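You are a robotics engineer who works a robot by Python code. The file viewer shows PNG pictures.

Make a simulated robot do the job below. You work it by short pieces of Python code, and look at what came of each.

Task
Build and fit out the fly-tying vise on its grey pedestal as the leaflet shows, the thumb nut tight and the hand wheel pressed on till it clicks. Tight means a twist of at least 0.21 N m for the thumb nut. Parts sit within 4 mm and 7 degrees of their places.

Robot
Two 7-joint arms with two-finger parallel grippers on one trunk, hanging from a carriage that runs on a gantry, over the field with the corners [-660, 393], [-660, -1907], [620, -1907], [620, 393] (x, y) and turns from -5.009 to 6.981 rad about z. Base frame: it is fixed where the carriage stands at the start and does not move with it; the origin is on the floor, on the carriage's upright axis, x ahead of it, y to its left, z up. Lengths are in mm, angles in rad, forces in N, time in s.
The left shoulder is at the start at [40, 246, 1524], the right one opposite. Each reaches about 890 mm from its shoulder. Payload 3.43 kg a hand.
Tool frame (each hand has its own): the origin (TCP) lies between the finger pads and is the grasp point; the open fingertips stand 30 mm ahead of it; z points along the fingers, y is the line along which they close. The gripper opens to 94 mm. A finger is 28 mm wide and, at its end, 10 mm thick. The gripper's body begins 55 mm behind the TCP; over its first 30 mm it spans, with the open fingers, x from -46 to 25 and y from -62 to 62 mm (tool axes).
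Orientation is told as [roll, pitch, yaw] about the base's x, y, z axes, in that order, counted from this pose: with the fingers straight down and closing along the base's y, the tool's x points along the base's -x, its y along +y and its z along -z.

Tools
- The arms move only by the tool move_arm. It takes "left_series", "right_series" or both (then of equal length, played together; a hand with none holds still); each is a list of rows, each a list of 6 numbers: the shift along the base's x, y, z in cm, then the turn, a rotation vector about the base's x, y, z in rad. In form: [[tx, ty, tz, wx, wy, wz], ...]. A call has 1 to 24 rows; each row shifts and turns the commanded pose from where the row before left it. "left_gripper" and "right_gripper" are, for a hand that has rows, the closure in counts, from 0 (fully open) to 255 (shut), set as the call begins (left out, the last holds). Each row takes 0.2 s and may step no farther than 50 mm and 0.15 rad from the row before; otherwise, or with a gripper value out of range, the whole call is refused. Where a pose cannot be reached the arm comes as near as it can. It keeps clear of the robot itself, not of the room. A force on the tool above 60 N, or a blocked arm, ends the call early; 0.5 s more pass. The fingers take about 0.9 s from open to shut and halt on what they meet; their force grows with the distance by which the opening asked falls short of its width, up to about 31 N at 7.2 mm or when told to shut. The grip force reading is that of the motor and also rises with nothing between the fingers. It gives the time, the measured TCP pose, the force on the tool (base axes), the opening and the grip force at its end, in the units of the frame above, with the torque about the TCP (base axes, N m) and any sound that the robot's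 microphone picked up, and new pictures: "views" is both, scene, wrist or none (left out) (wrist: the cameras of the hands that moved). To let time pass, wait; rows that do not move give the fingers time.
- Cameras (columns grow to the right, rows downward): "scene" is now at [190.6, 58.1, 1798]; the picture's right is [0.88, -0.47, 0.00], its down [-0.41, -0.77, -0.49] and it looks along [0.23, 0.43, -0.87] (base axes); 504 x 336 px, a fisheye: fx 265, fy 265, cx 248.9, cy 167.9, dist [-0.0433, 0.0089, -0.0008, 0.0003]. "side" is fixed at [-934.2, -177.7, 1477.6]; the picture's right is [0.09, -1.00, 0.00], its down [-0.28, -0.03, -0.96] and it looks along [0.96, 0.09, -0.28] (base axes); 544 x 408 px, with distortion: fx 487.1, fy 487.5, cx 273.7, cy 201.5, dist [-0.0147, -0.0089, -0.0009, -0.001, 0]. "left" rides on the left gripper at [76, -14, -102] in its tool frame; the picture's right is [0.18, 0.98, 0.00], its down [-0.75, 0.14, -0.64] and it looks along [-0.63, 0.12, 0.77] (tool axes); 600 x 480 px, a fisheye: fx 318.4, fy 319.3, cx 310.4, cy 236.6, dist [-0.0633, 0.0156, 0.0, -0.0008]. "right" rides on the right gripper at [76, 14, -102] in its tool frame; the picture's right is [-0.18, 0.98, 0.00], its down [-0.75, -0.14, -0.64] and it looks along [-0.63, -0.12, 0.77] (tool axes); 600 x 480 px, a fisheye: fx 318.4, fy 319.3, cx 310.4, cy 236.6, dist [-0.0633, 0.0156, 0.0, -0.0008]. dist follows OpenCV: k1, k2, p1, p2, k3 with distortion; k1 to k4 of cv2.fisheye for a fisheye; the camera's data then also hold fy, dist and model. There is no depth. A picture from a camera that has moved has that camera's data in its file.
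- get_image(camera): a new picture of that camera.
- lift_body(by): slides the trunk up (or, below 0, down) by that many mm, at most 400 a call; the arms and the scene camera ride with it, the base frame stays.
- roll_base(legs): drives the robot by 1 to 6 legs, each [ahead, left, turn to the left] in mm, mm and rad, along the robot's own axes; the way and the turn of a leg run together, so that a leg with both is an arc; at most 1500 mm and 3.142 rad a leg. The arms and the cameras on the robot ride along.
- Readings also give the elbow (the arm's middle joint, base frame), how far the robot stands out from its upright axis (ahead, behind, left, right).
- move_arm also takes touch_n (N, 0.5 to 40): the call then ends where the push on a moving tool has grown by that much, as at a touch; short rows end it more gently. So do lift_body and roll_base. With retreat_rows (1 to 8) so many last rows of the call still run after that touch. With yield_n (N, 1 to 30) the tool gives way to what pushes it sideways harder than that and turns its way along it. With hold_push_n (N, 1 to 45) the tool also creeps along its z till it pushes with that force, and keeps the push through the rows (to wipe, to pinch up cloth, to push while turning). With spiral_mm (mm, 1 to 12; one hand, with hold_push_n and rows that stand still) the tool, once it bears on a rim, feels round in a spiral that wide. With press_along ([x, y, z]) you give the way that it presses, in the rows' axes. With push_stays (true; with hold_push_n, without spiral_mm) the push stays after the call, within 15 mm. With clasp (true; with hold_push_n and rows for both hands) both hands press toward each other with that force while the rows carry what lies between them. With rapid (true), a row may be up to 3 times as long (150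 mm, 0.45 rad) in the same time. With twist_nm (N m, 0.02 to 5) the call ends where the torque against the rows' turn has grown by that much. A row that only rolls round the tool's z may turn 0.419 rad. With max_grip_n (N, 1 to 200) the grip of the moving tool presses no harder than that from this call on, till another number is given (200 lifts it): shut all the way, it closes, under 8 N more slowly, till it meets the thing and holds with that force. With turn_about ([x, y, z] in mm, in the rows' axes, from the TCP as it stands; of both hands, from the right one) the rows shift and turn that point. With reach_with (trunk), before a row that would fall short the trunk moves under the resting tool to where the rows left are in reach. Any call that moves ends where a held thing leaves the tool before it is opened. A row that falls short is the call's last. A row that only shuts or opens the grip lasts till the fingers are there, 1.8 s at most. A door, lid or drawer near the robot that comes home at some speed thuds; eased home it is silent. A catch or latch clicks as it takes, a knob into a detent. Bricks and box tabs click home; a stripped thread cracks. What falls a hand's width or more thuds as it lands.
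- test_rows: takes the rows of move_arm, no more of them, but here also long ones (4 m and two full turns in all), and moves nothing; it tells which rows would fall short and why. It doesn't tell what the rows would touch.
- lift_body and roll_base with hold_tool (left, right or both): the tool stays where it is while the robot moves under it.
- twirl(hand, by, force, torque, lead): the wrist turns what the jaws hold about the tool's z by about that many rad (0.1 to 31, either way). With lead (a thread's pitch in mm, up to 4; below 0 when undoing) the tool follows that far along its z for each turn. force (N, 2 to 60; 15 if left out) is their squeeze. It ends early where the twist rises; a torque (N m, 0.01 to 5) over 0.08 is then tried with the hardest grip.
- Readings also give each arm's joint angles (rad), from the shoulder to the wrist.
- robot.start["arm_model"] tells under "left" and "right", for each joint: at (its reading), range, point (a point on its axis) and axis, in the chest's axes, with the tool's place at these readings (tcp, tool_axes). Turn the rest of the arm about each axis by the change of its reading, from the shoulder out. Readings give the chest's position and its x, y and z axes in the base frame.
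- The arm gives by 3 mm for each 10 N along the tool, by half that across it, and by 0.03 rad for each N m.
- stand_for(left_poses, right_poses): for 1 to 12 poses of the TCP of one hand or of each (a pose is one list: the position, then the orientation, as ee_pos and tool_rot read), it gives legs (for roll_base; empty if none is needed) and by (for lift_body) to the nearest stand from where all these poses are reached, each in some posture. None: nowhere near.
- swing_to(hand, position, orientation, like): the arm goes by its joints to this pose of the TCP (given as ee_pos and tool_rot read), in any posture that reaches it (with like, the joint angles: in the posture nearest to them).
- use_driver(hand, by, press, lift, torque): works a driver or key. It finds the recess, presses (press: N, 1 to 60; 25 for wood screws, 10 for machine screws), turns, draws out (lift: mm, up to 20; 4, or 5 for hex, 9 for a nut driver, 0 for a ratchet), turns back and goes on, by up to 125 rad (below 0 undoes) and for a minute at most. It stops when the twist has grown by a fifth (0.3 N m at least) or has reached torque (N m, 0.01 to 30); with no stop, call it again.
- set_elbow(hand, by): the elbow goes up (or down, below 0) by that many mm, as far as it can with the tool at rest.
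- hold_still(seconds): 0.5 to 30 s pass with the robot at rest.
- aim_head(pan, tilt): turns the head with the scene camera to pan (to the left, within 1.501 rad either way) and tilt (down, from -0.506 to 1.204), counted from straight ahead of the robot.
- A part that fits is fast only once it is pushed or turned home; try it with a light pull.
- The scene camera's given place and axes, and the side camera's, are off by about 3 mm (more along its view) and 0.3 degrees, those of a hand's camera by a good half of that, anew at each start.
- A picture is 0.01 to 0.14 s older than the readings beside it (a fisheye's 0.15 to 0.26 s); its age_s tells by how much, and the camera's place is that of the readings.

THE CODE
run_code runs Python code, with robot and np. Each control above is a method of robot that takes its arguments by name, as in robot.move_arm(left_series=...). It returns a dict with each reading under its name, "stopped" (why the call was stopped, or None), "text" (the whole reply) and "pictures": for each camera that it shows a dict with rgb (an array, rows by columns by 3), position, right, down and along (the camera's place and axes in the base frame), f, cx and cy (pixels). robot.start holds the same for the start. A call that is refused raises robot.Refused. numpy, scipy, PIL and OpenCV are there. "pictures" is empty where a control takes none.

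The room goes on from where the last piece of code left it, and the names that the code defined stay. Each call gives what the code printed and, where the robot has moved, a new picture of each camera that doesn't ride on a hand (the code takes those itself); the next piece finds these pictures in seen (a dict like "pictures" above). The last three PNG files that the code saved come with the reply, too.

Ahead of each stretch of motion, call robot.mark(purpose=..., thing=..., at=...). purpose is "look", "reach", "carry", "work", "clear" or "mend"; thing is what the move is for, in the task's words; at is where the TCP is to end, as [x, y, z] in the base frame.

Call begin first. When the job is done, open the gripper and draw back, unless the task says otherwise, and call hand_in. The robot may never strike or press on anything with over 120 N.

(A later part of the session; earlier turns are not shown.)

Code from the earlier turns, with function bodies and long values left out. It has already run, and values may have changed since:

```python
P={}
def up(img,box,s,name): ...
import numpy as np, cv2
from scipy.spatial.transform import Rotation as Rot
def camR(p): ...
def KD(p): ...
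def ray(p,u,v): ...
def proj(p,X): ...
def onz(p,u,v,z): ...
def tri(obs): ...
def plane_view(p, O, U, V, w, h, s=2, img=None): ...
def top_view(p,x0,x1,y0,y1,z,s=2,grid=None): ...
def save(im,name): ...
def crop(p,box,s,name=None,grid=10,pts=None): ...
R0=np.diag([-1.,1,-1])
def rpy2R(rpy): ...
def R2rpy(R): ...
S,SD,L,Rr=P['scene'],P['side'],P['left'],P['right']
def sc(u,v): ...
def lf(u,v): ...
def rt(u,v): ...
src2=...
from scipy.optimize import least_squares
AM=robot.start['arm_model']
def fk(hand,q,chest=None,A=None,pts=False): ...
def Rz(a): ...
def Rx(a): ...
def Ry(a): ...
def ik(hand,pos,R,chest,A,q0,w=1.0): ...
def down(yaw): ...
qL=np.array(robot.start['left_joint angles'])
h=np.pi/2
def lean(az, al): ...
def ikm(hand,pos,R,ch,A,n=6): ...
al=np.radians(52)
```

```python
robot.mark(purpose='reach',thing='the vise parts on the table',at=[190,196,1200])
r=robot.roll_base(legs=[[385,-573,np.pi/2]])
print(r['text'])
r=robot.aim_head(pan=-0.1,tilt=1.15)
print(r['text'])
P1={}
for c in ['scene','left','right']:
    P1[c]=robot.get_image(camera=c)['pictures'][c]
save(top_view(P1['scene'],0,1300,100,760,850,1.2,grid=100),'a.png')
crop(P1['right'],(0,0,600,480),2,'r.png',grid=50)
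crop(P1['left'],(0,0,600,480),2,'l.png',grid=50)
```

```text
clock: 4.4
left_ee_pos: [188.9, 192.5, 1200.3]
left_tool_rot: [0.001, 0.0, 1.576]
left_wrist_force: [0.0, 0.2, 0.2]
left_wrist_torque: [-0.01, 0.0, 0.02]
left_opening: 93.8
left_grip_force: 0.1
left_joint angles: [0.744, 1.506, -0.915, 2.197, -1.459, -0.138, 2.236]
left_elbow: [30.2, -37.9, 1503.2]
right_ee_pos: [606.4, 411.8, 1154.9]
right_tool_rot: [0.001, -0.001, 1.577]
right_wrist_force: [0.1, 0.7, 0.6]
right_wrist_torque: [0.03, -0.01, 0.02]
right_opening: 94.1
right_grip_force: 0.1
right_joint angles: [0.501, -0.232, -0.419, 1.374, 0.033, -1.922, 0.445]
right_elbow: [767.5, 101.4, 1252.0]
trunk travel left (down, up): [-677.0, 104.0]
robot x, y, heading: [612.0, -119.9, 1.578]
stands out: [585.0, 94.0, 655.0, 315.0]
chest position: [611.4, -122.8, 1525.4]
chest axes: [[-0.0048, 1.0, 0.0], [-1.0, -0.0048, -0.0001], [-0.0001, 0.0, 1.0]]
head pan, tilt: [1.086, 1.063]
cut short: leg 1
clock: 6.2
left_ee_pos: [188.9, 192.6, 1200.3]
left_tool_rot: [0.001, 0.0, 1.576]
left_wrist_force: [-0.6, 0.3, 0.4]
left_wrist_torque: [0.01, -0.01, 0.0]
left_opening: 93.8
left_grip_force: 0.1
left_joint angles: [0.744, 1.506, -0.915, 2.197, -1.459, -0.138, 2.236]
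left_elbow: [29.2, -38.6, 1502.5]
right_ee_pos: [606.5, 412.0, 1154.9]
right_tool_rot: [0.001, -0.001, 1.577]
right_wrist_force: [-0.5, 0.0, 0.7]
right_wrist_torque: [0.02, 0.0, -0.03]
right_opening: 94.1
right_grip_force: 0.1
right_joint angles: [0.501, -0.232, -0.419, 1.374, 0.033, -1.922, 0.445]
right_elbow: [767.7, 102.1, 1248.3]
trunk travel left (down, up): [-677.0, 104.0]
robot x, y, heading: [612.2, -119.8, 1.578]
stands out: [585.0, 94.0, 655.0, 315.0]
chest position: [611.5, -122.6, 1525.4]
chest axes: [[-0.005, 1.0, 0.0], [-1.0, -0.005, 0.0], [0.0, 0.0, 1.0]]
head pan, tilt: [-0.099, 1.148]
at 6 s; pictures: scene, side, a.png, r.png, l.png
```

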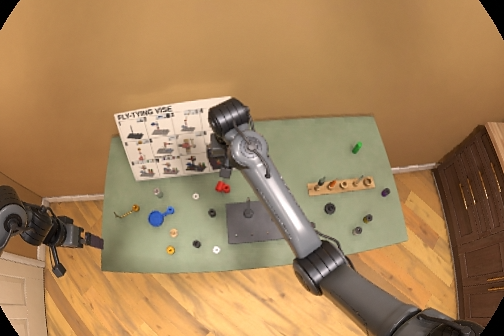

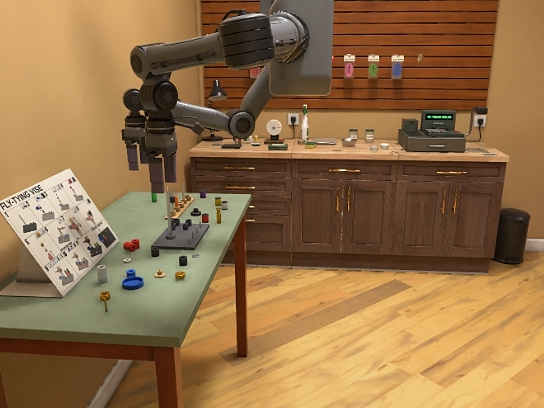

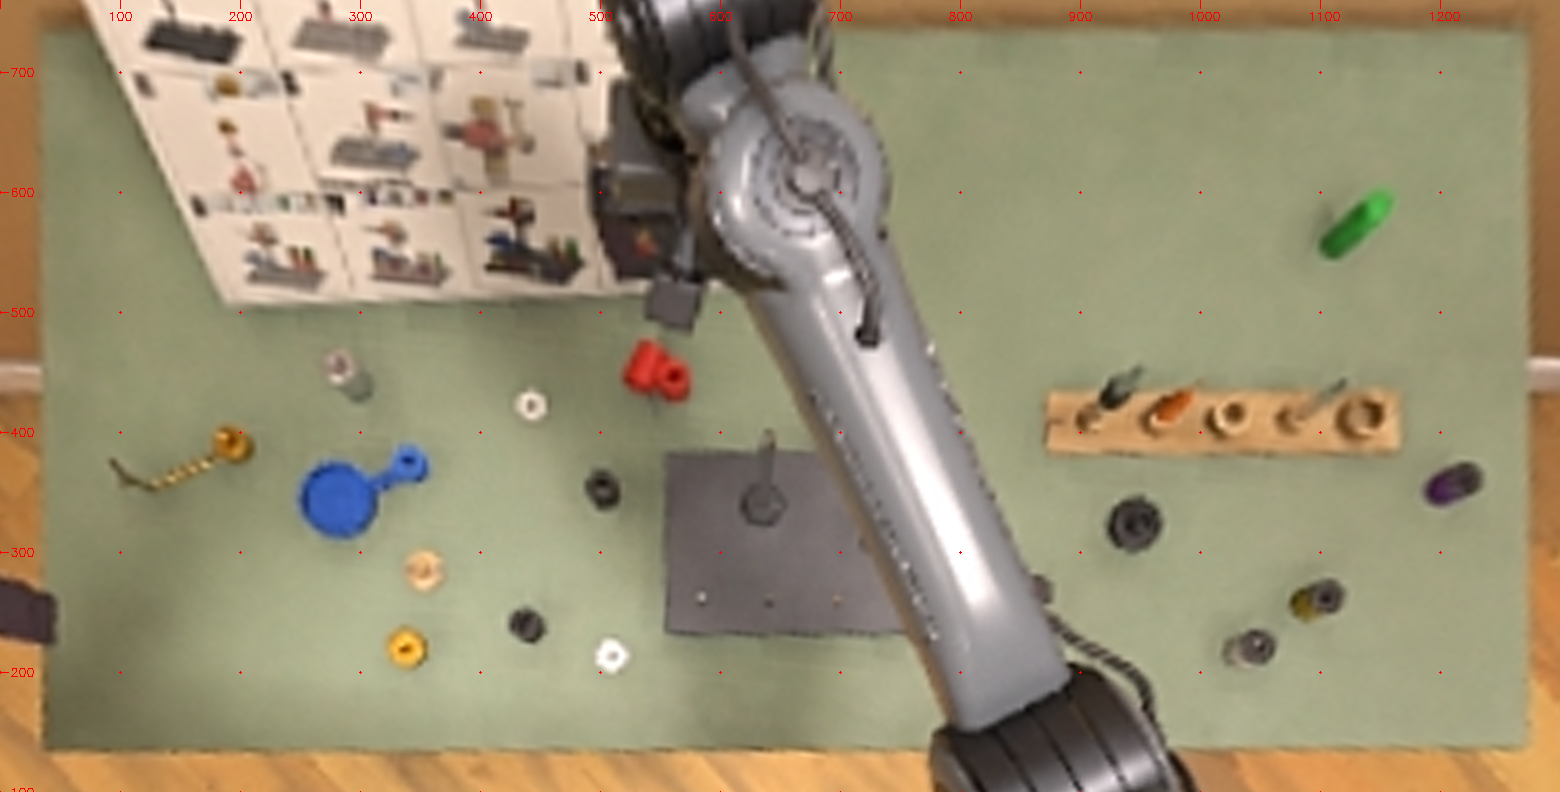

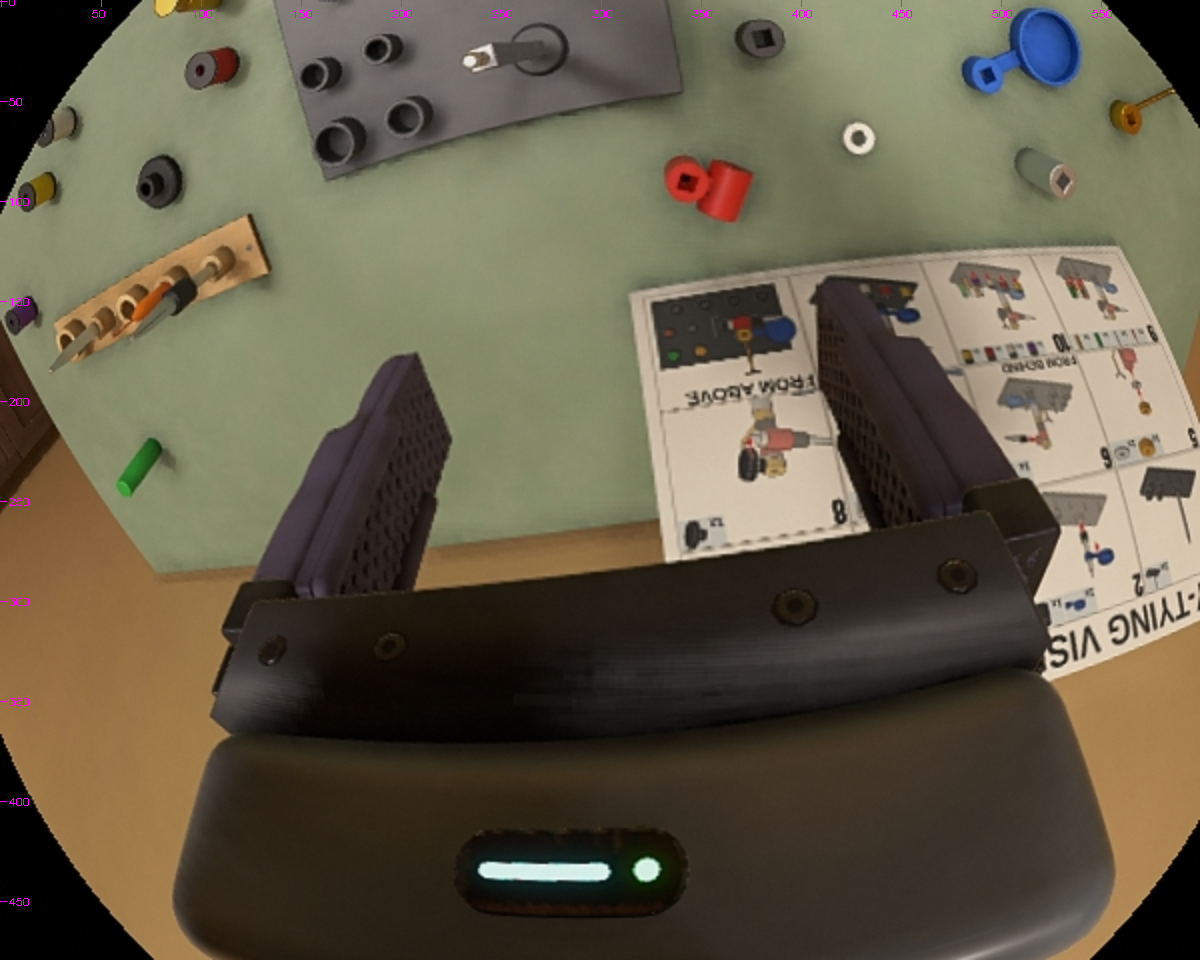

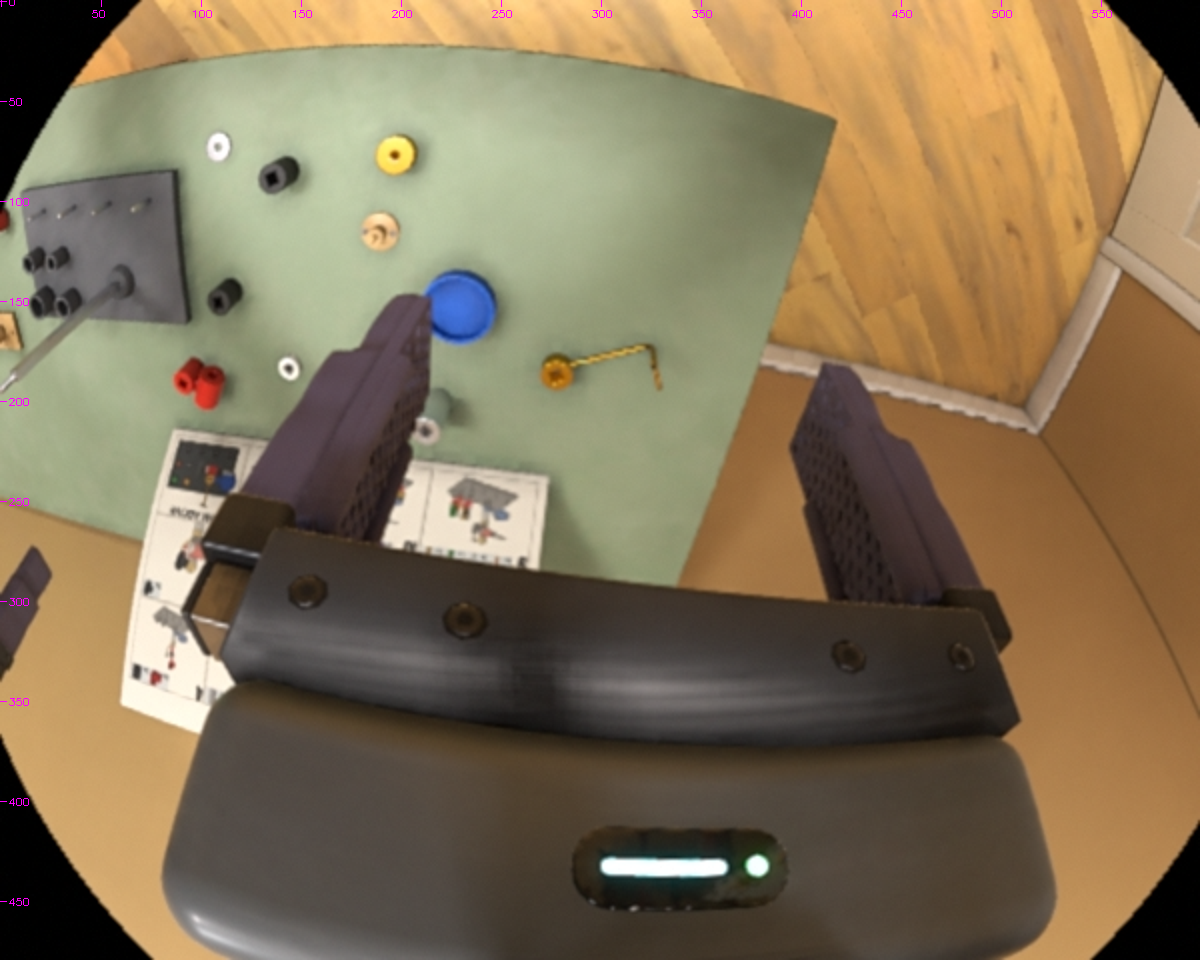

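```python
S1,L1,R1=P1['scene'],P1['left'],P1['right']
def t2(p,u,v): return (p,u/2-.25,v/2-.25)
bl=tri([lf(768,19),t2(L1,549,476),t2(R1,1119,246)]); br=tri([lf(658,486),t2(L1,174,430),t2(R1,629,294)])
tr=tri([t2(L1,121,705),(SD,69,168),sc(531,62)])
print(bl,br,tr)
print('washerW',tri([lf(584,309),t2(L1,289,368),t2(R1,858,138)]))
print('washerS',tri([rt(923,103),t2(L1,218,147)]))
print('ped bl corner',tri([lf(518,415),rt(1104,175),t2(L1,188,323),t2(R1,682,91)]))
U=br[0]-bl[0]; Wd=np.linalg.norm(U); U/=Wd; V=br[0]-tr[0]; V-=U*(U@V); Ht=np.linalg.norm(V); V/=Ht; O=bl[0]-V*Ht
print(O,U,V,Wd,Ht)
save(plane_view(R1,O-U*10-V*10,U,V,Wd+20,Ht+20,3),'a.png')
crop(R1,(0,0,200,260),5,'b.png',grid=20)
crop(R1,(200,0,450,130),5,'c.png',grid=20)
```

```text
(array([198.81, 498.97, 855.67]), [2.06, 1.41, 1.27]) (array([617.33, 512.81, 854.53]), [0.42, 2.43, 2.06]) (array([ 609.35,  660.55, 1119.28]), [3.36, 3.11, 4.29])
washerW (array([450.07, 417.07, 856.38]), [1.19, 1.76, 1.71])
washerS (array([513.78, 212.44, 849.9 ]), [1.47, 1.47])
ped bl corner (array([559.14, 376.78, 859.05]), [1.29, 1.78, 1.55, 3.43])
[ 194.64  646.84 1120.41] [ 1.    0.03 -0.  ] [ 0.01 -0.49 -0.87] 418.75174863321905 303.2630356103458
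at 6 s; pictures: a.png, b.png, c.png
```

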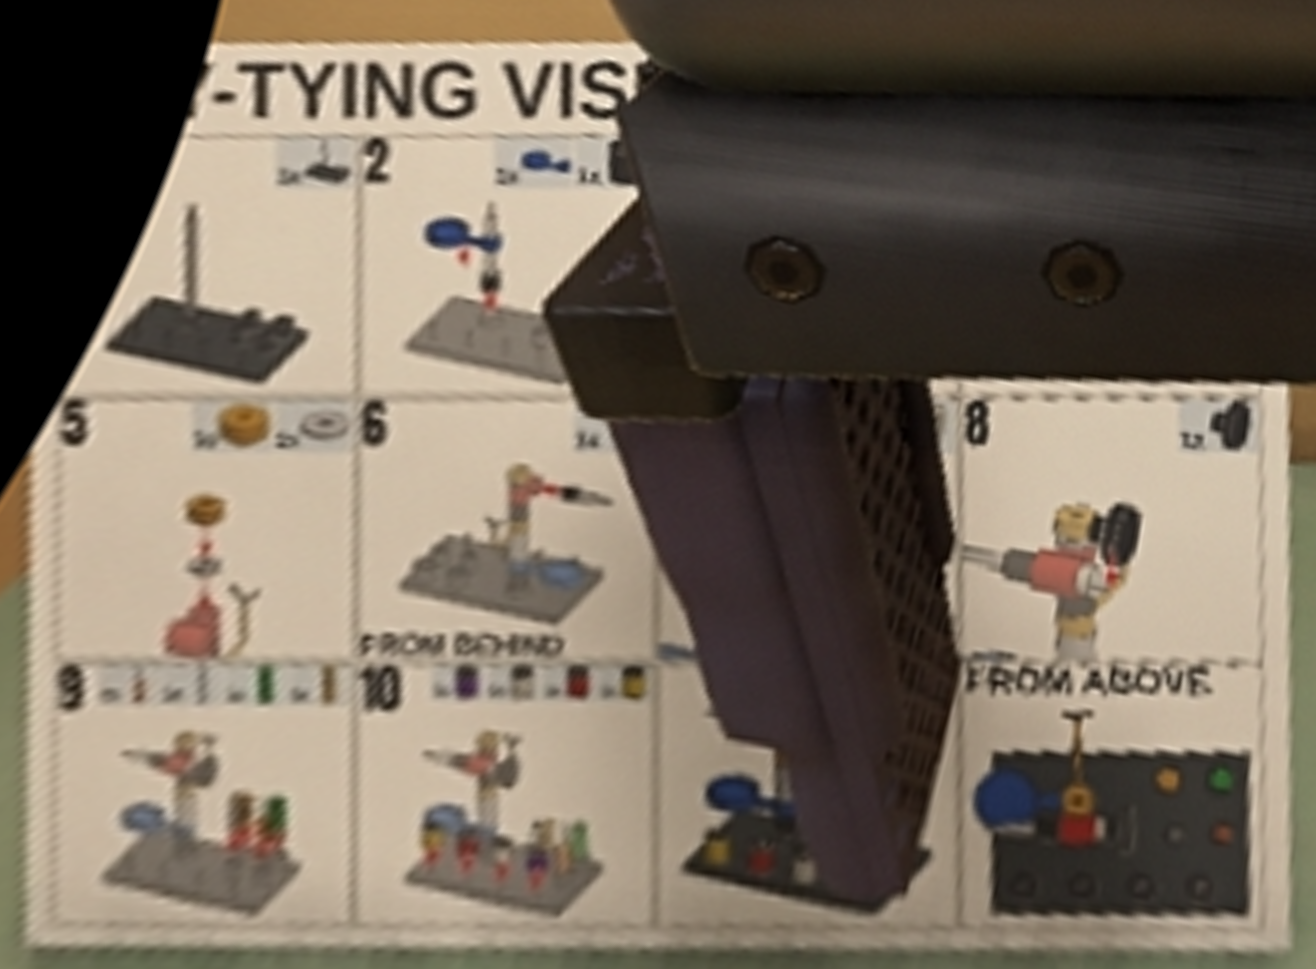

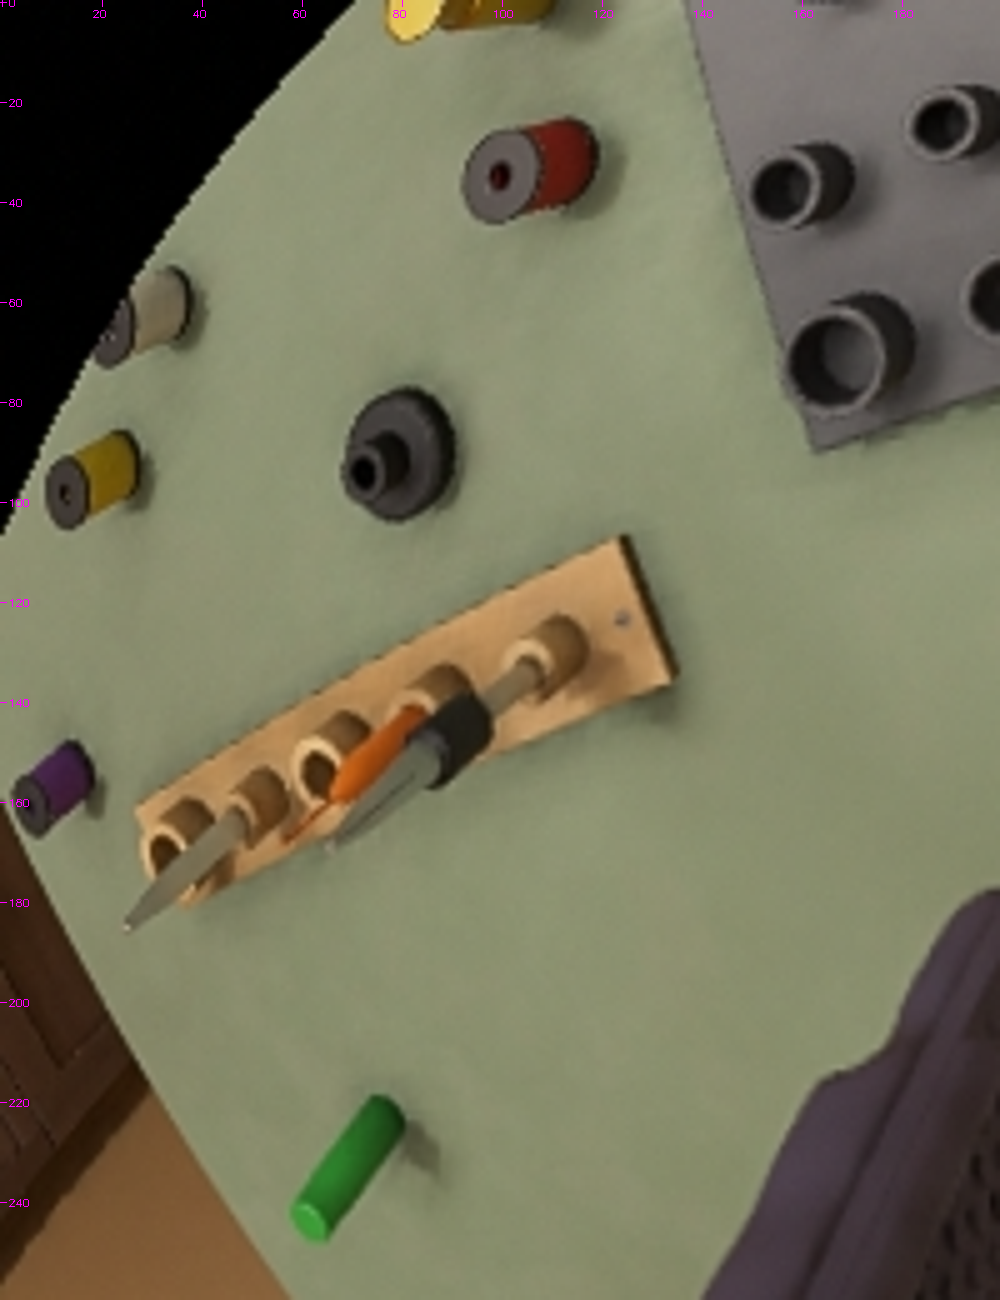

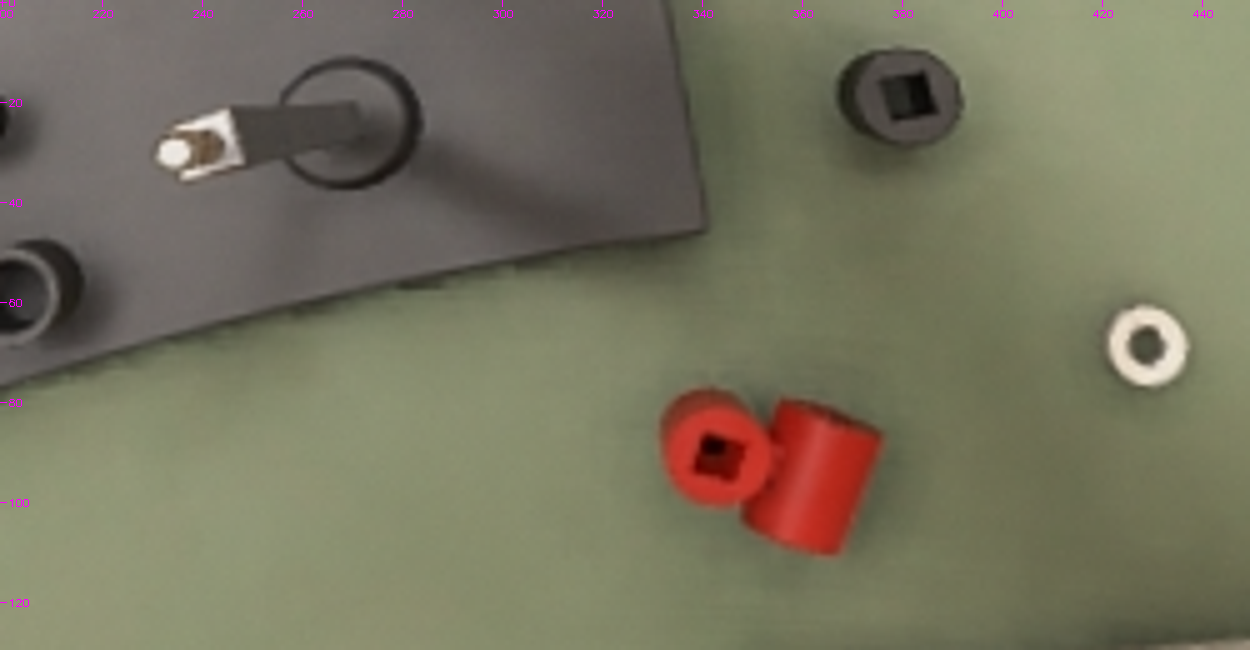

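```python
src3=r'''
from scipy.spatial.transform import Slerp
from scipy.interpolate import PchipInterpolator
ST={'r':None}
LOG=[]
def keep(r):
    ST['r']=r; return r
def pose(hand):
    r=ST['r']; return np.array(r[hand+'_ee_pos'],float),rpy2R(r[hand+'_tool_rot'])
def rv(R): return Rot.from_matrix(R).as_rotvec()
def rotm(v): return Rot.from_rotvec(v).as_matrix()
def path(p0,R0_,wps,step=40.,rstep=0.135,n=None,ease=True,smooth=12.):
    # wps: list of (pos,R); straight legs with rounded corners, sampled evenly in time
    Ps=[np.array(p0,float)]+[np.array(w[0],float) for w in wps]
    Rs=[R0_]
    for w in wps: Rs.append(Rs[-1] if w[1] is None else w[1])
    d=[max(np.linalg.norm(Ps[i+1]-Ps[i])/(wps[i][2] if len(wps[i])>2 else step),np.linalg.norm(rv(Rs[i+1]@Rs[i].T))/rstep,1e-3) for i in range(len(wps))]
    T=np.r_[0,np.cumsum(d)]
    sl=Slerp(T,Rot.from_matrix(np.array(Rs)))
    Pa=np.array(Ps)
    def at(t):
        return np.array([np.interp(t,T,Pa[:,k]) for k in range(3)])
    N=int(np.ceil(T[-1]+(1.0 if ease and T[-1]>2 else 0))) if n is None else n
    N=max(N,1)
    w=np.ones(N)
    if ease and N>=4: w[0]=.55; w[-1]=.45
    ts=np.cumsum(w)/w.sum()*T[-1]
    out=[]
    for t in ts:
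        t=min(t,T[-1]); hw=min(0.6,t,T[-1]-t)
        p=np.mean([at(t+k*hw) for k in np.linspace(-1,1,9)],0) if smooth else at(t)
        out.append((p,sl(t).as_matrix()))
    return out
def rows_of(p0,R0_,poses):
    rows=[];p=np.array(p0,float);R=R0_
    for q,Q in poses:
        rows.append([float(a) for a in np.r_[(q-p)/10,rv(Q@R.T)]]); p,R=q,Q
    return rows
def plan(hand,wps,**k):
    p,R=pose(hand); return rows_of(p,R,path(p,R,wps,**k))
def brief(r,hands=('left','right')):
    s='t=%.1f stopped=%s'%(r['clock'],r['stopped'])
    for h_ in hands:
        s+='\n %s pos %s rot %s F %s T %s open %s grip %s q %s'%(h_,r[h_+'_ee_pos'],r[h_+'_tool_rot'],r[h_+'_wrist_force'],r[h_+'_wrist_torque'],r[h_+'_opening'],r[h_+'_grip_force'],r[h_+'_joint angles'])
    known=('clock','left_','right_','trunk travel','robot x','stands out','chest ','head pan')
    ex=[l for l in r['text'].split('\n') if not l.startswith(known)]
    print(s,'\n chest',r.get('chest position'),*ex)
def mv(hand,rows,grip=None,quiet=False,**k):
    a={hand+'_series':rows}
    if grip is not None: a[hand+'_gripper']=int(grip)
    r=keep(robot.move_arm(**a,**k)); LOG.append((hand,rows,grip,k,{x:y for x,y in r.items() if x!='pictures'}))
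    if not quiet: brief(r,(hand,))
    return r
def test(hand,rows):
    r=robot.test_rows(**{hand+'_series':rows}); print(hand,len(rows),'rows:',r['text'])
PIC={}
def snap(cam,key=None):
    r=robot.get_image(camera=cam); p=r['pictures'][cam]
    p['tcp']={h_:pose(h_) for h_ in ('left','right')}
    if key: PIC[key]=p
    return p
def counts(mm): return int(round(255*(1-mm/94.)))
ZERO=[0.]*6
'''
open('lib3.py','w').write(src3); exec(src3)
keep(r)
N=np.cross(V,U); print(N)
def lookpose(hand,uv,dist,R,pix=(310,130)):
    tgt=O+U*uv[0]+V*uv[1]
    sg=1 if hand=='right' else -1
    p=P1[hand]; pp,RR=pose(hand)
    o,d=ray(p,*pix); dt=RR.T@d; ot=RR.T@(o-pp)
    cam=tgt-dist*(R@dt); tcp=cam-R@ot
    tips=[tcp+R@np.array([x,y,30]) for x in(-14,14) for y in (-57,57)]
    return tcp,cam,min((t-O)@N for t in tips)
for yaw in (0.2,0.4,0.6):
    Rk=Rz(yaw)@Rx(0.68)@down(h)
    tcp,cam,cl=lookpose('right',(295,140),215,Rk,pix=(325,140)); print(yaw,tcp,cam,cl)
    test('right',plan('right',[(tcp,Rk)]))
```

```text
[ 0.03 -0.87  0.49]
0.2 [ 513.32  526.66 1067.89] [ 523.39  402.1  1099.97] 47.956341204842495
right 7 rows: every row is in reach
0.4 [ 525.14  532.24 1067.89] [ 559.75  412.17 1099.97] 35.21477141806002
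right 7 rows: every row is in reach
0.6 [ 535.61  540.06 1067.89] [ 593.39  429.26 1099.97] 22.157795849873335
right 8 rows: every row is in reach
at 6 s; pictures: scene, side
```

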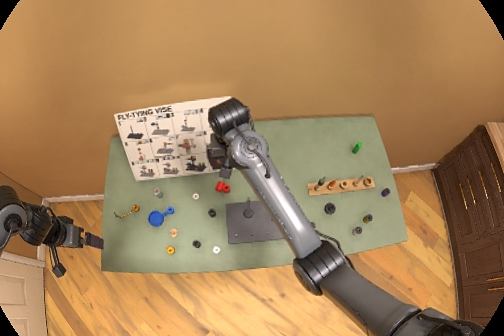

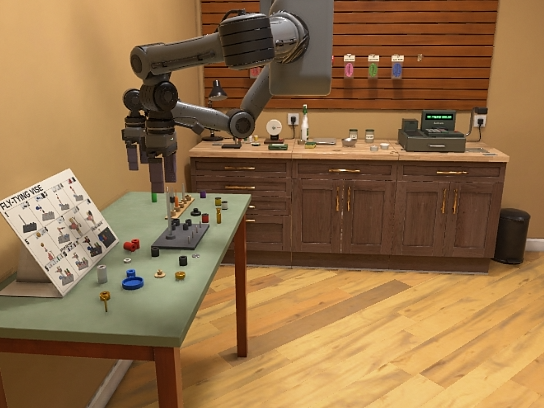

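```python
def mkmask(poly):
    m=np.zeros((480,600,3),np.uint8); cv2.circle(m,(310,237),355,(255,255,255),-1)
    cv2.fillPoly(m,[(np.array(poly)/2).astype(np.int32)],(60,60,60)); return m
MASK={'right':mkmask([(170,960),(210,715),(230,590),(258,580),(330,430),(390,355),(418,352),(452,440),(415,592),(868,528),(818,385),(818,282),(850,282),(920,340),(1015,478),(1060,520),(1050,660),(1115,860),(1115,960)]),
'left':mkmask([(160,960),(230,690),(182,610),(205,530),(245,493),(330,352),(395,295),(432,297),(430,400),(380,545),(828,602),(790,447),(822,365),(850,368),(910,442),(1010,620),(1020,720),(1058,900),(1058,960)])}
CT={}
for hd in ('left','right'):
    pp,RR=pose(hd); p=P1[hd]; CT[hd]=(RR.T@(p['position']-pp),RR.T@camR(p)); print(CT[hd])
def fakecam(hand,tcp,R):
    p=dict(P1[hand]); p['position']=tcp+R@CT[hand][0]; C=R@CT[hand][1]
    p['right'],p['down'],p['along']=C.T; p['rgb']=MASK[hand]; return p
def leafsim(hand,tcp,R):
    p=fakecam(hand,tcp,R); im=np.ascontiguousarray(plane_view(p,O,U,V,Wd,Ht,1))
    for i in range(4):
        for j in range(3):
            u0,v0=10+i*100,35+j*88
            cv2.rectangle(im,(u0,v0),(u0+100,v0+88),(255,0,0),1)
            X=O+U*(u0+50)+V*(v0+44); a=proj(p,np.array([X,X+U,X+V]))
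            cv2.putText(im,'%.1f %.1f'%(np.linalg.norm(a[1]-a[0]),np.linalg.norm(a[2]-a[0])),(u0+15,v0+48),0,0.5,(0,0,255),1)
    return im
ims=[]
for tl,uv,ds,px in [(0.68,(295,140),215,(325,140)),(0.85,(295,130),220,(325,110)),(1.0,(295,120),220,(325,100))]:
    Rk=Rz(0.1)@Rx(tl)@down(h); tcp,cam,cl=lookpose('right',uv,ds,Rk,pix=px); print(tcp,cam,cl); ims.append(leafsim('right',tcp,Rk))
    test('right',plan('right',[(tcp,Rk)]))
ims2=[]
for tl,uv,ds,px in [(1.2,(110,170),220,(300,140)),(1.3,(160,170),230,(300,120)),(1.1,(160,215),200,(300,110))]:
    Rk=lean(h,tl); tcp,cam,cl=lookpose('left',uv,ds,Rk,pix=px); print(tcp,cam,cl); ims2.append(leafsim('left',tcp,Rk))
save(np.vstack([np.hstack(ims),np.hstack(ims2)]),'a.png')
```

```text
(array([  76.28,  -14.4 , -101.31]), array([[ 0.18, -0.75, -0.63],
       [ 0.98,  0.14,  0.12],
       [-0.  , -0.64,  0.77]]))
(array([  76.31,   14.88, -102.96]), array([[-0.18, -0.75, -0.63],
       [ 0.98, -0.14, -0.12],
       [ 0.  , -0.64,  0.77]]))
[ 507.06  524.78 1067.89] [ 504.64  399.84 1099.97] 54.04905755011769
right 7 rows: every row is in reach
[ 511.18  521.88 1085.65] [ 509.13  393.32 1096.27] 66.15603684774281
right 8 rows: every row is in reach
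[ 513.17  517.84 1089.3 ] [ 511.14  389.12 1080.72] 72.99060140674317
right 9 rows: every row is in reach
[ 312.75  475.63 1015.98] [ 298.35  408.85 1123.79] 68.63637788471155
[ 364.83  456.82 1000.96] [ 350.43  379.61 1101.56] 78.48415902664993
[367.4  459.34 957.43] [ 353.    403.64 1071.37] 57.073499653477285
at 6 s; pictures: scene, side, a.png
```

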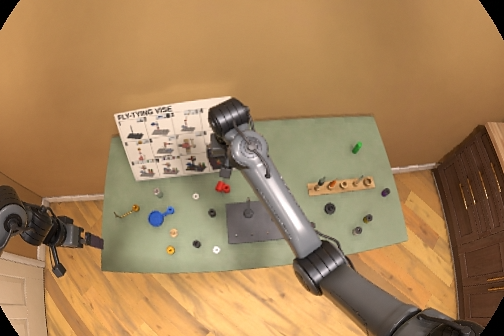

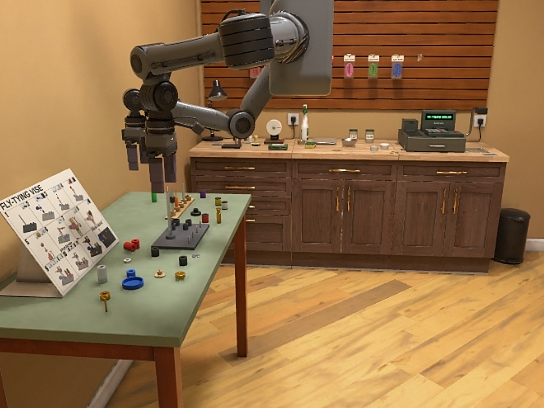

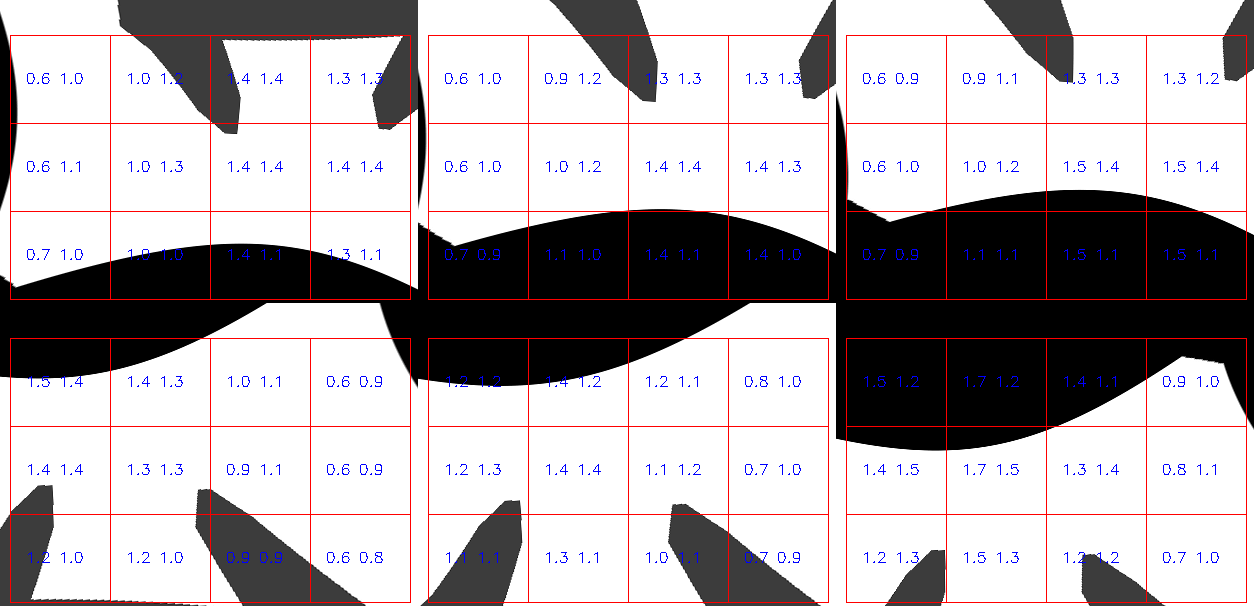

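```python
for k,v in P.items(): PIC[k+'0']=v
for k,v in P1.items(): PIC[k+'1']=v
for k in ('left','right'):
    PIC[k+'0']['tcp']={h_:(np.array(robot.start[h_+'_ee_pos']),rpy2R(robot.start[h_+'_tool_rot'])) for h_ in ('left','right')}
    PIC[k+'1']['tcp']={h_:pose(h_) for h_ in ('left','right')}
Rk=Rz(0.1)@Rx(0.85)@down(h); tcp,cam,cl=lookpose('right',(290,128),205,Rk,pix=(325,115)); print(tcp,cam,cl)
rows=plan('right',[(tcp,Rk)])
robot.mark(purpose='look',thing='leaflet',at=tcp.tolist())
mv('right',rows)
p=snap('right','leafR')
print(pose('right')[1].T@(p['position']-pose('right')[0]), np.degrees(rv(pose('right')[1].T@camR(p)@CT['right'][1].T)))
save(plane_view(p,O+U*200+V*20,U,V,220,200,6),'a.png')
save(plane_view(p,O+V*20,U,V,220,200,6),'b.png')
```

```text
[ 504.5   534.96 1078.28] [ 502.45  406.4  1088.91] 50.945467964493815
t=8.3 stopped=None
 right pos [503.2, 535.9, 1079.8] rot [0.004, -0.844, 1.664] F [0.1, -0.6, -0.9] T [0.02, 0.02, -0.01] open 94.1 grip 0.1 q [0.693, -0.213, -1.009, 0.805, 0.3, -0.822, 0.712] 
 chest [611.5, -122.6, 1525.4] right joints allow a turn about the tool's z of: [0.349, -5.934]
[  78.34   14.14 -101.  ] [ 0.06 -0.13 -0.04]
at 8 s; pictures: scene, side, a.png, b.png
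```

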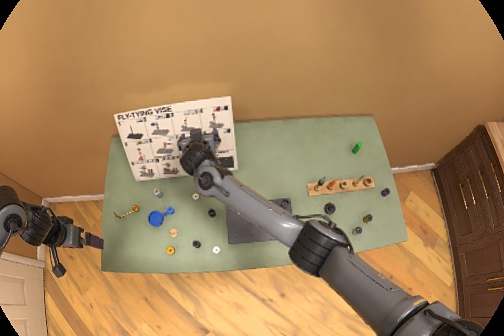

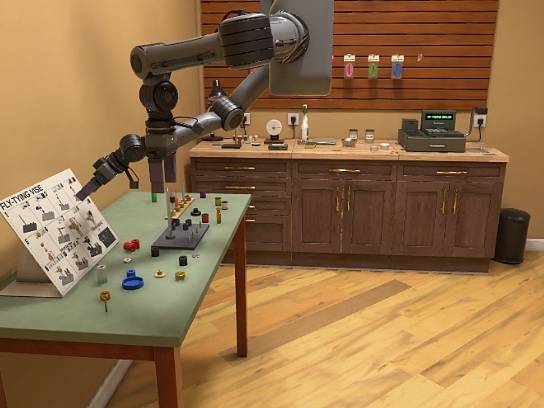

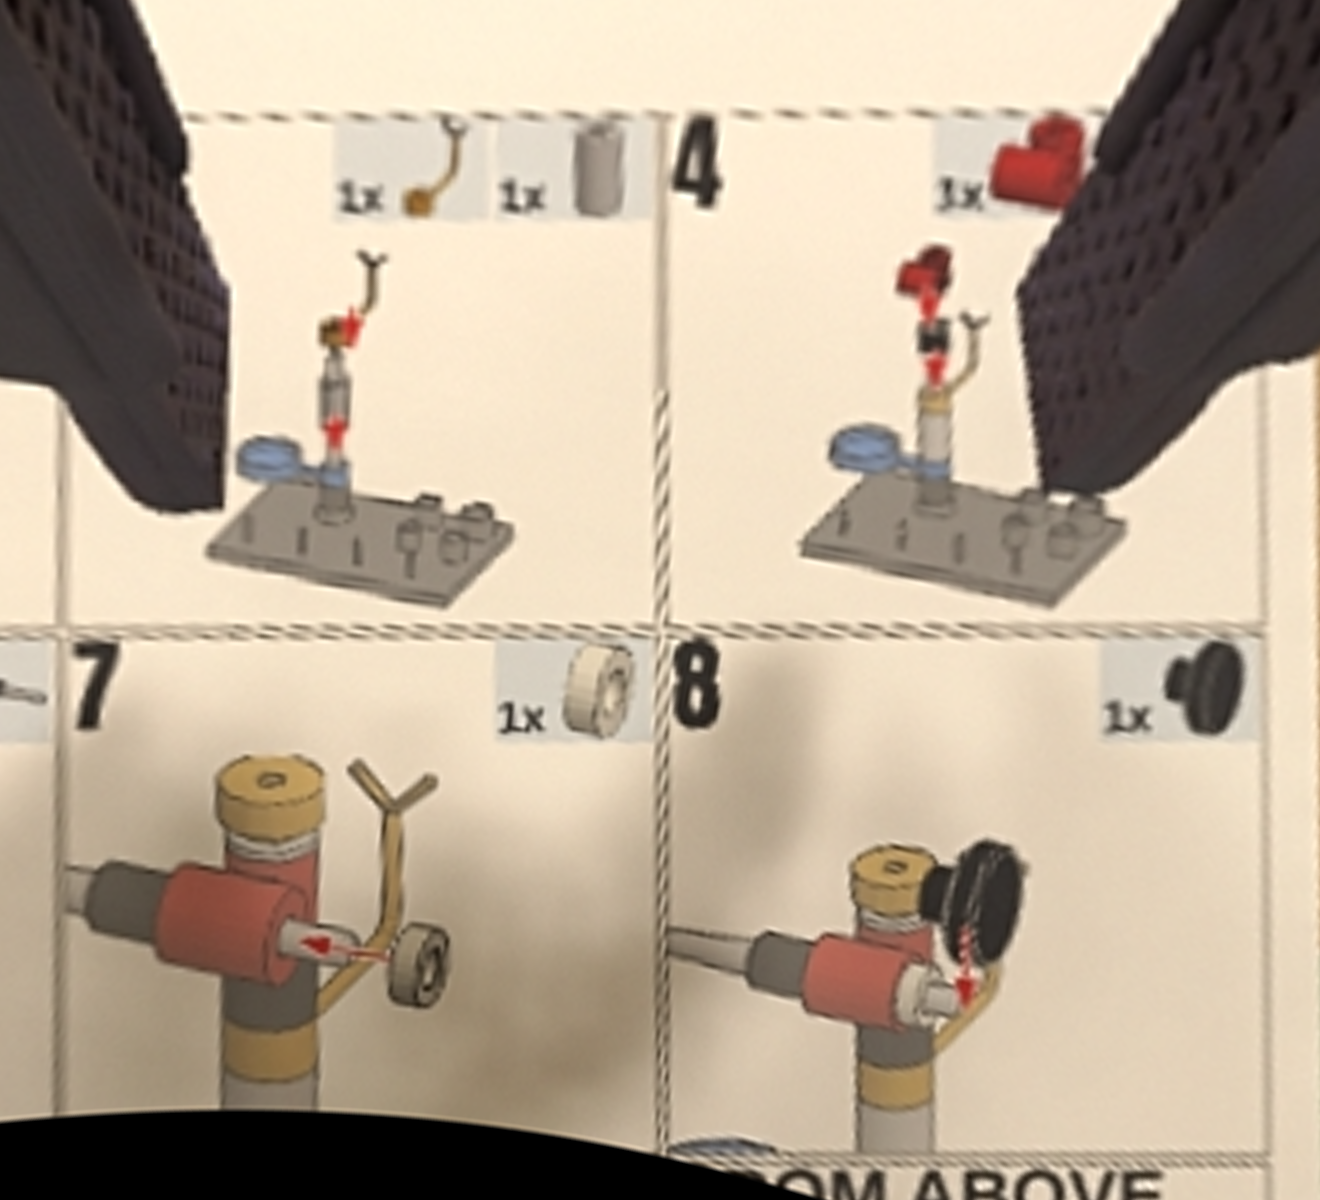

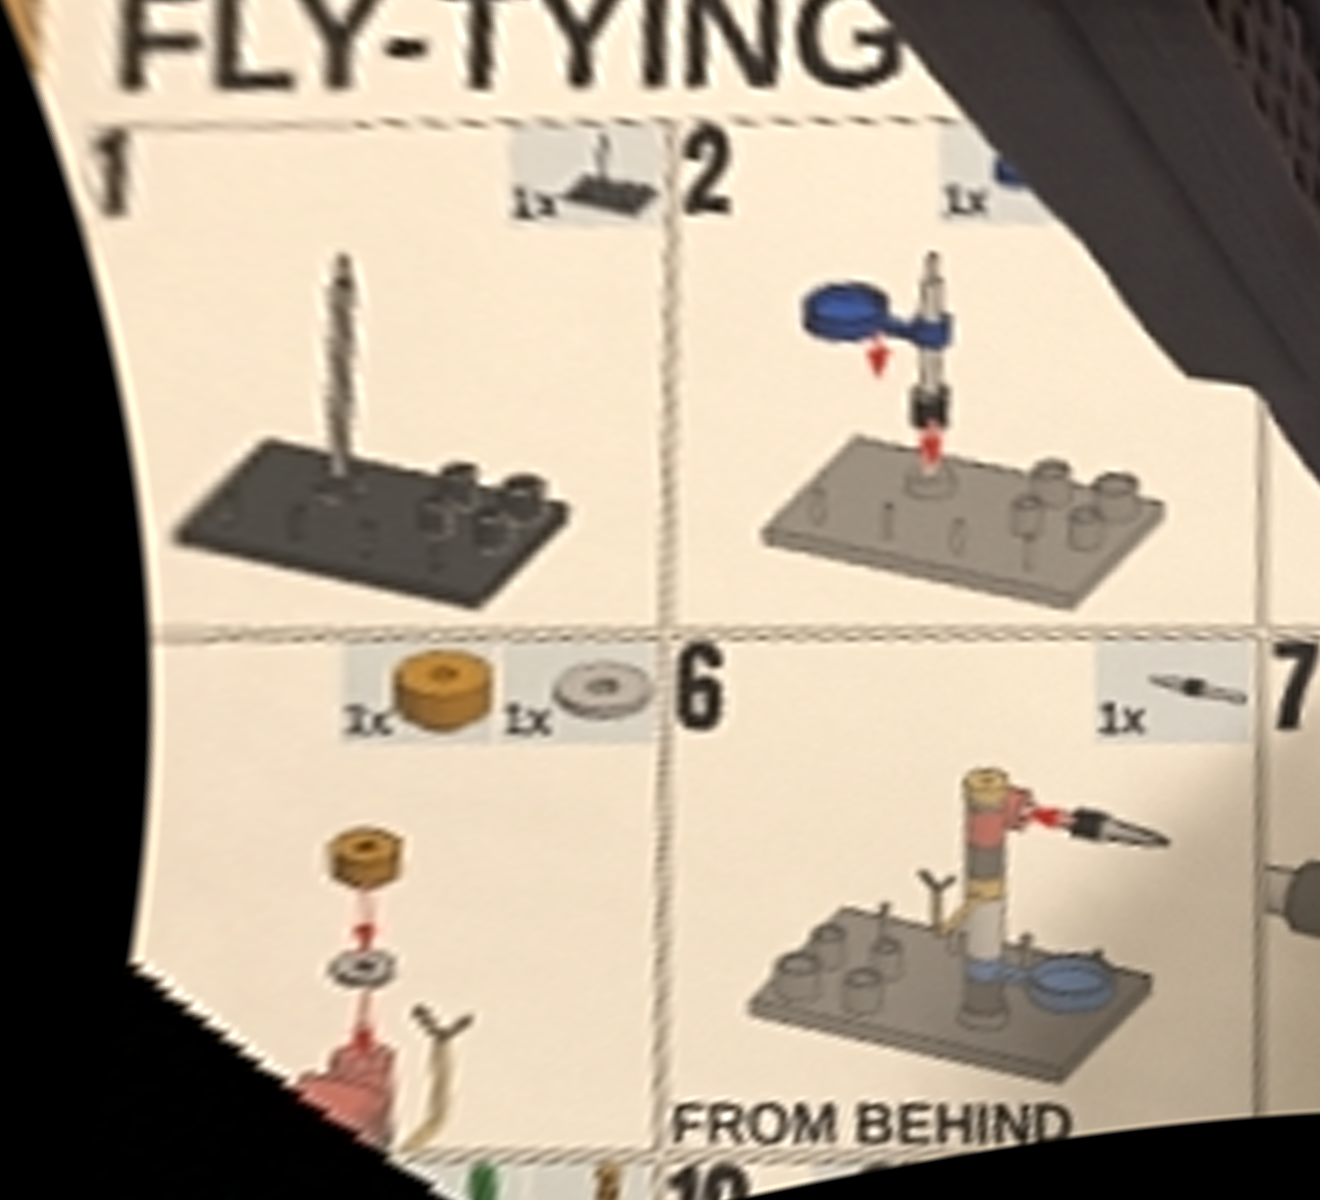

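```python
print('stud top',tri([(R1,234,29.7),(SD,167,186.5)]))
crop(P['right'],(480,100,600,240),8,'a.png',grid=10)
crop(L1,(0,60,150,220),7,'b.png',grid=10)
ims=[]
for p,z,c in [(R1,1030,(632,338)),(R1,876,(503,347)),(R1,880,(560,440)),(L,876,(503,347)),(L,876,(437,238)),(P['right'],876,(437,238))]:
    ims.append(top_view(p,c[0]-25,c[0]+25,c[1]-25,c[1]+25,z,8,grid=10))
save(np.vstack([np.hstack(ims[:3]),np.hstack(ims[3:])]),'c.png')
```

```text
stud top (array([ 639.03,  330.4 , 1055.91]), [0.27, 0.27])
at 8 s; pictures: a.png, b.png, c.png
```

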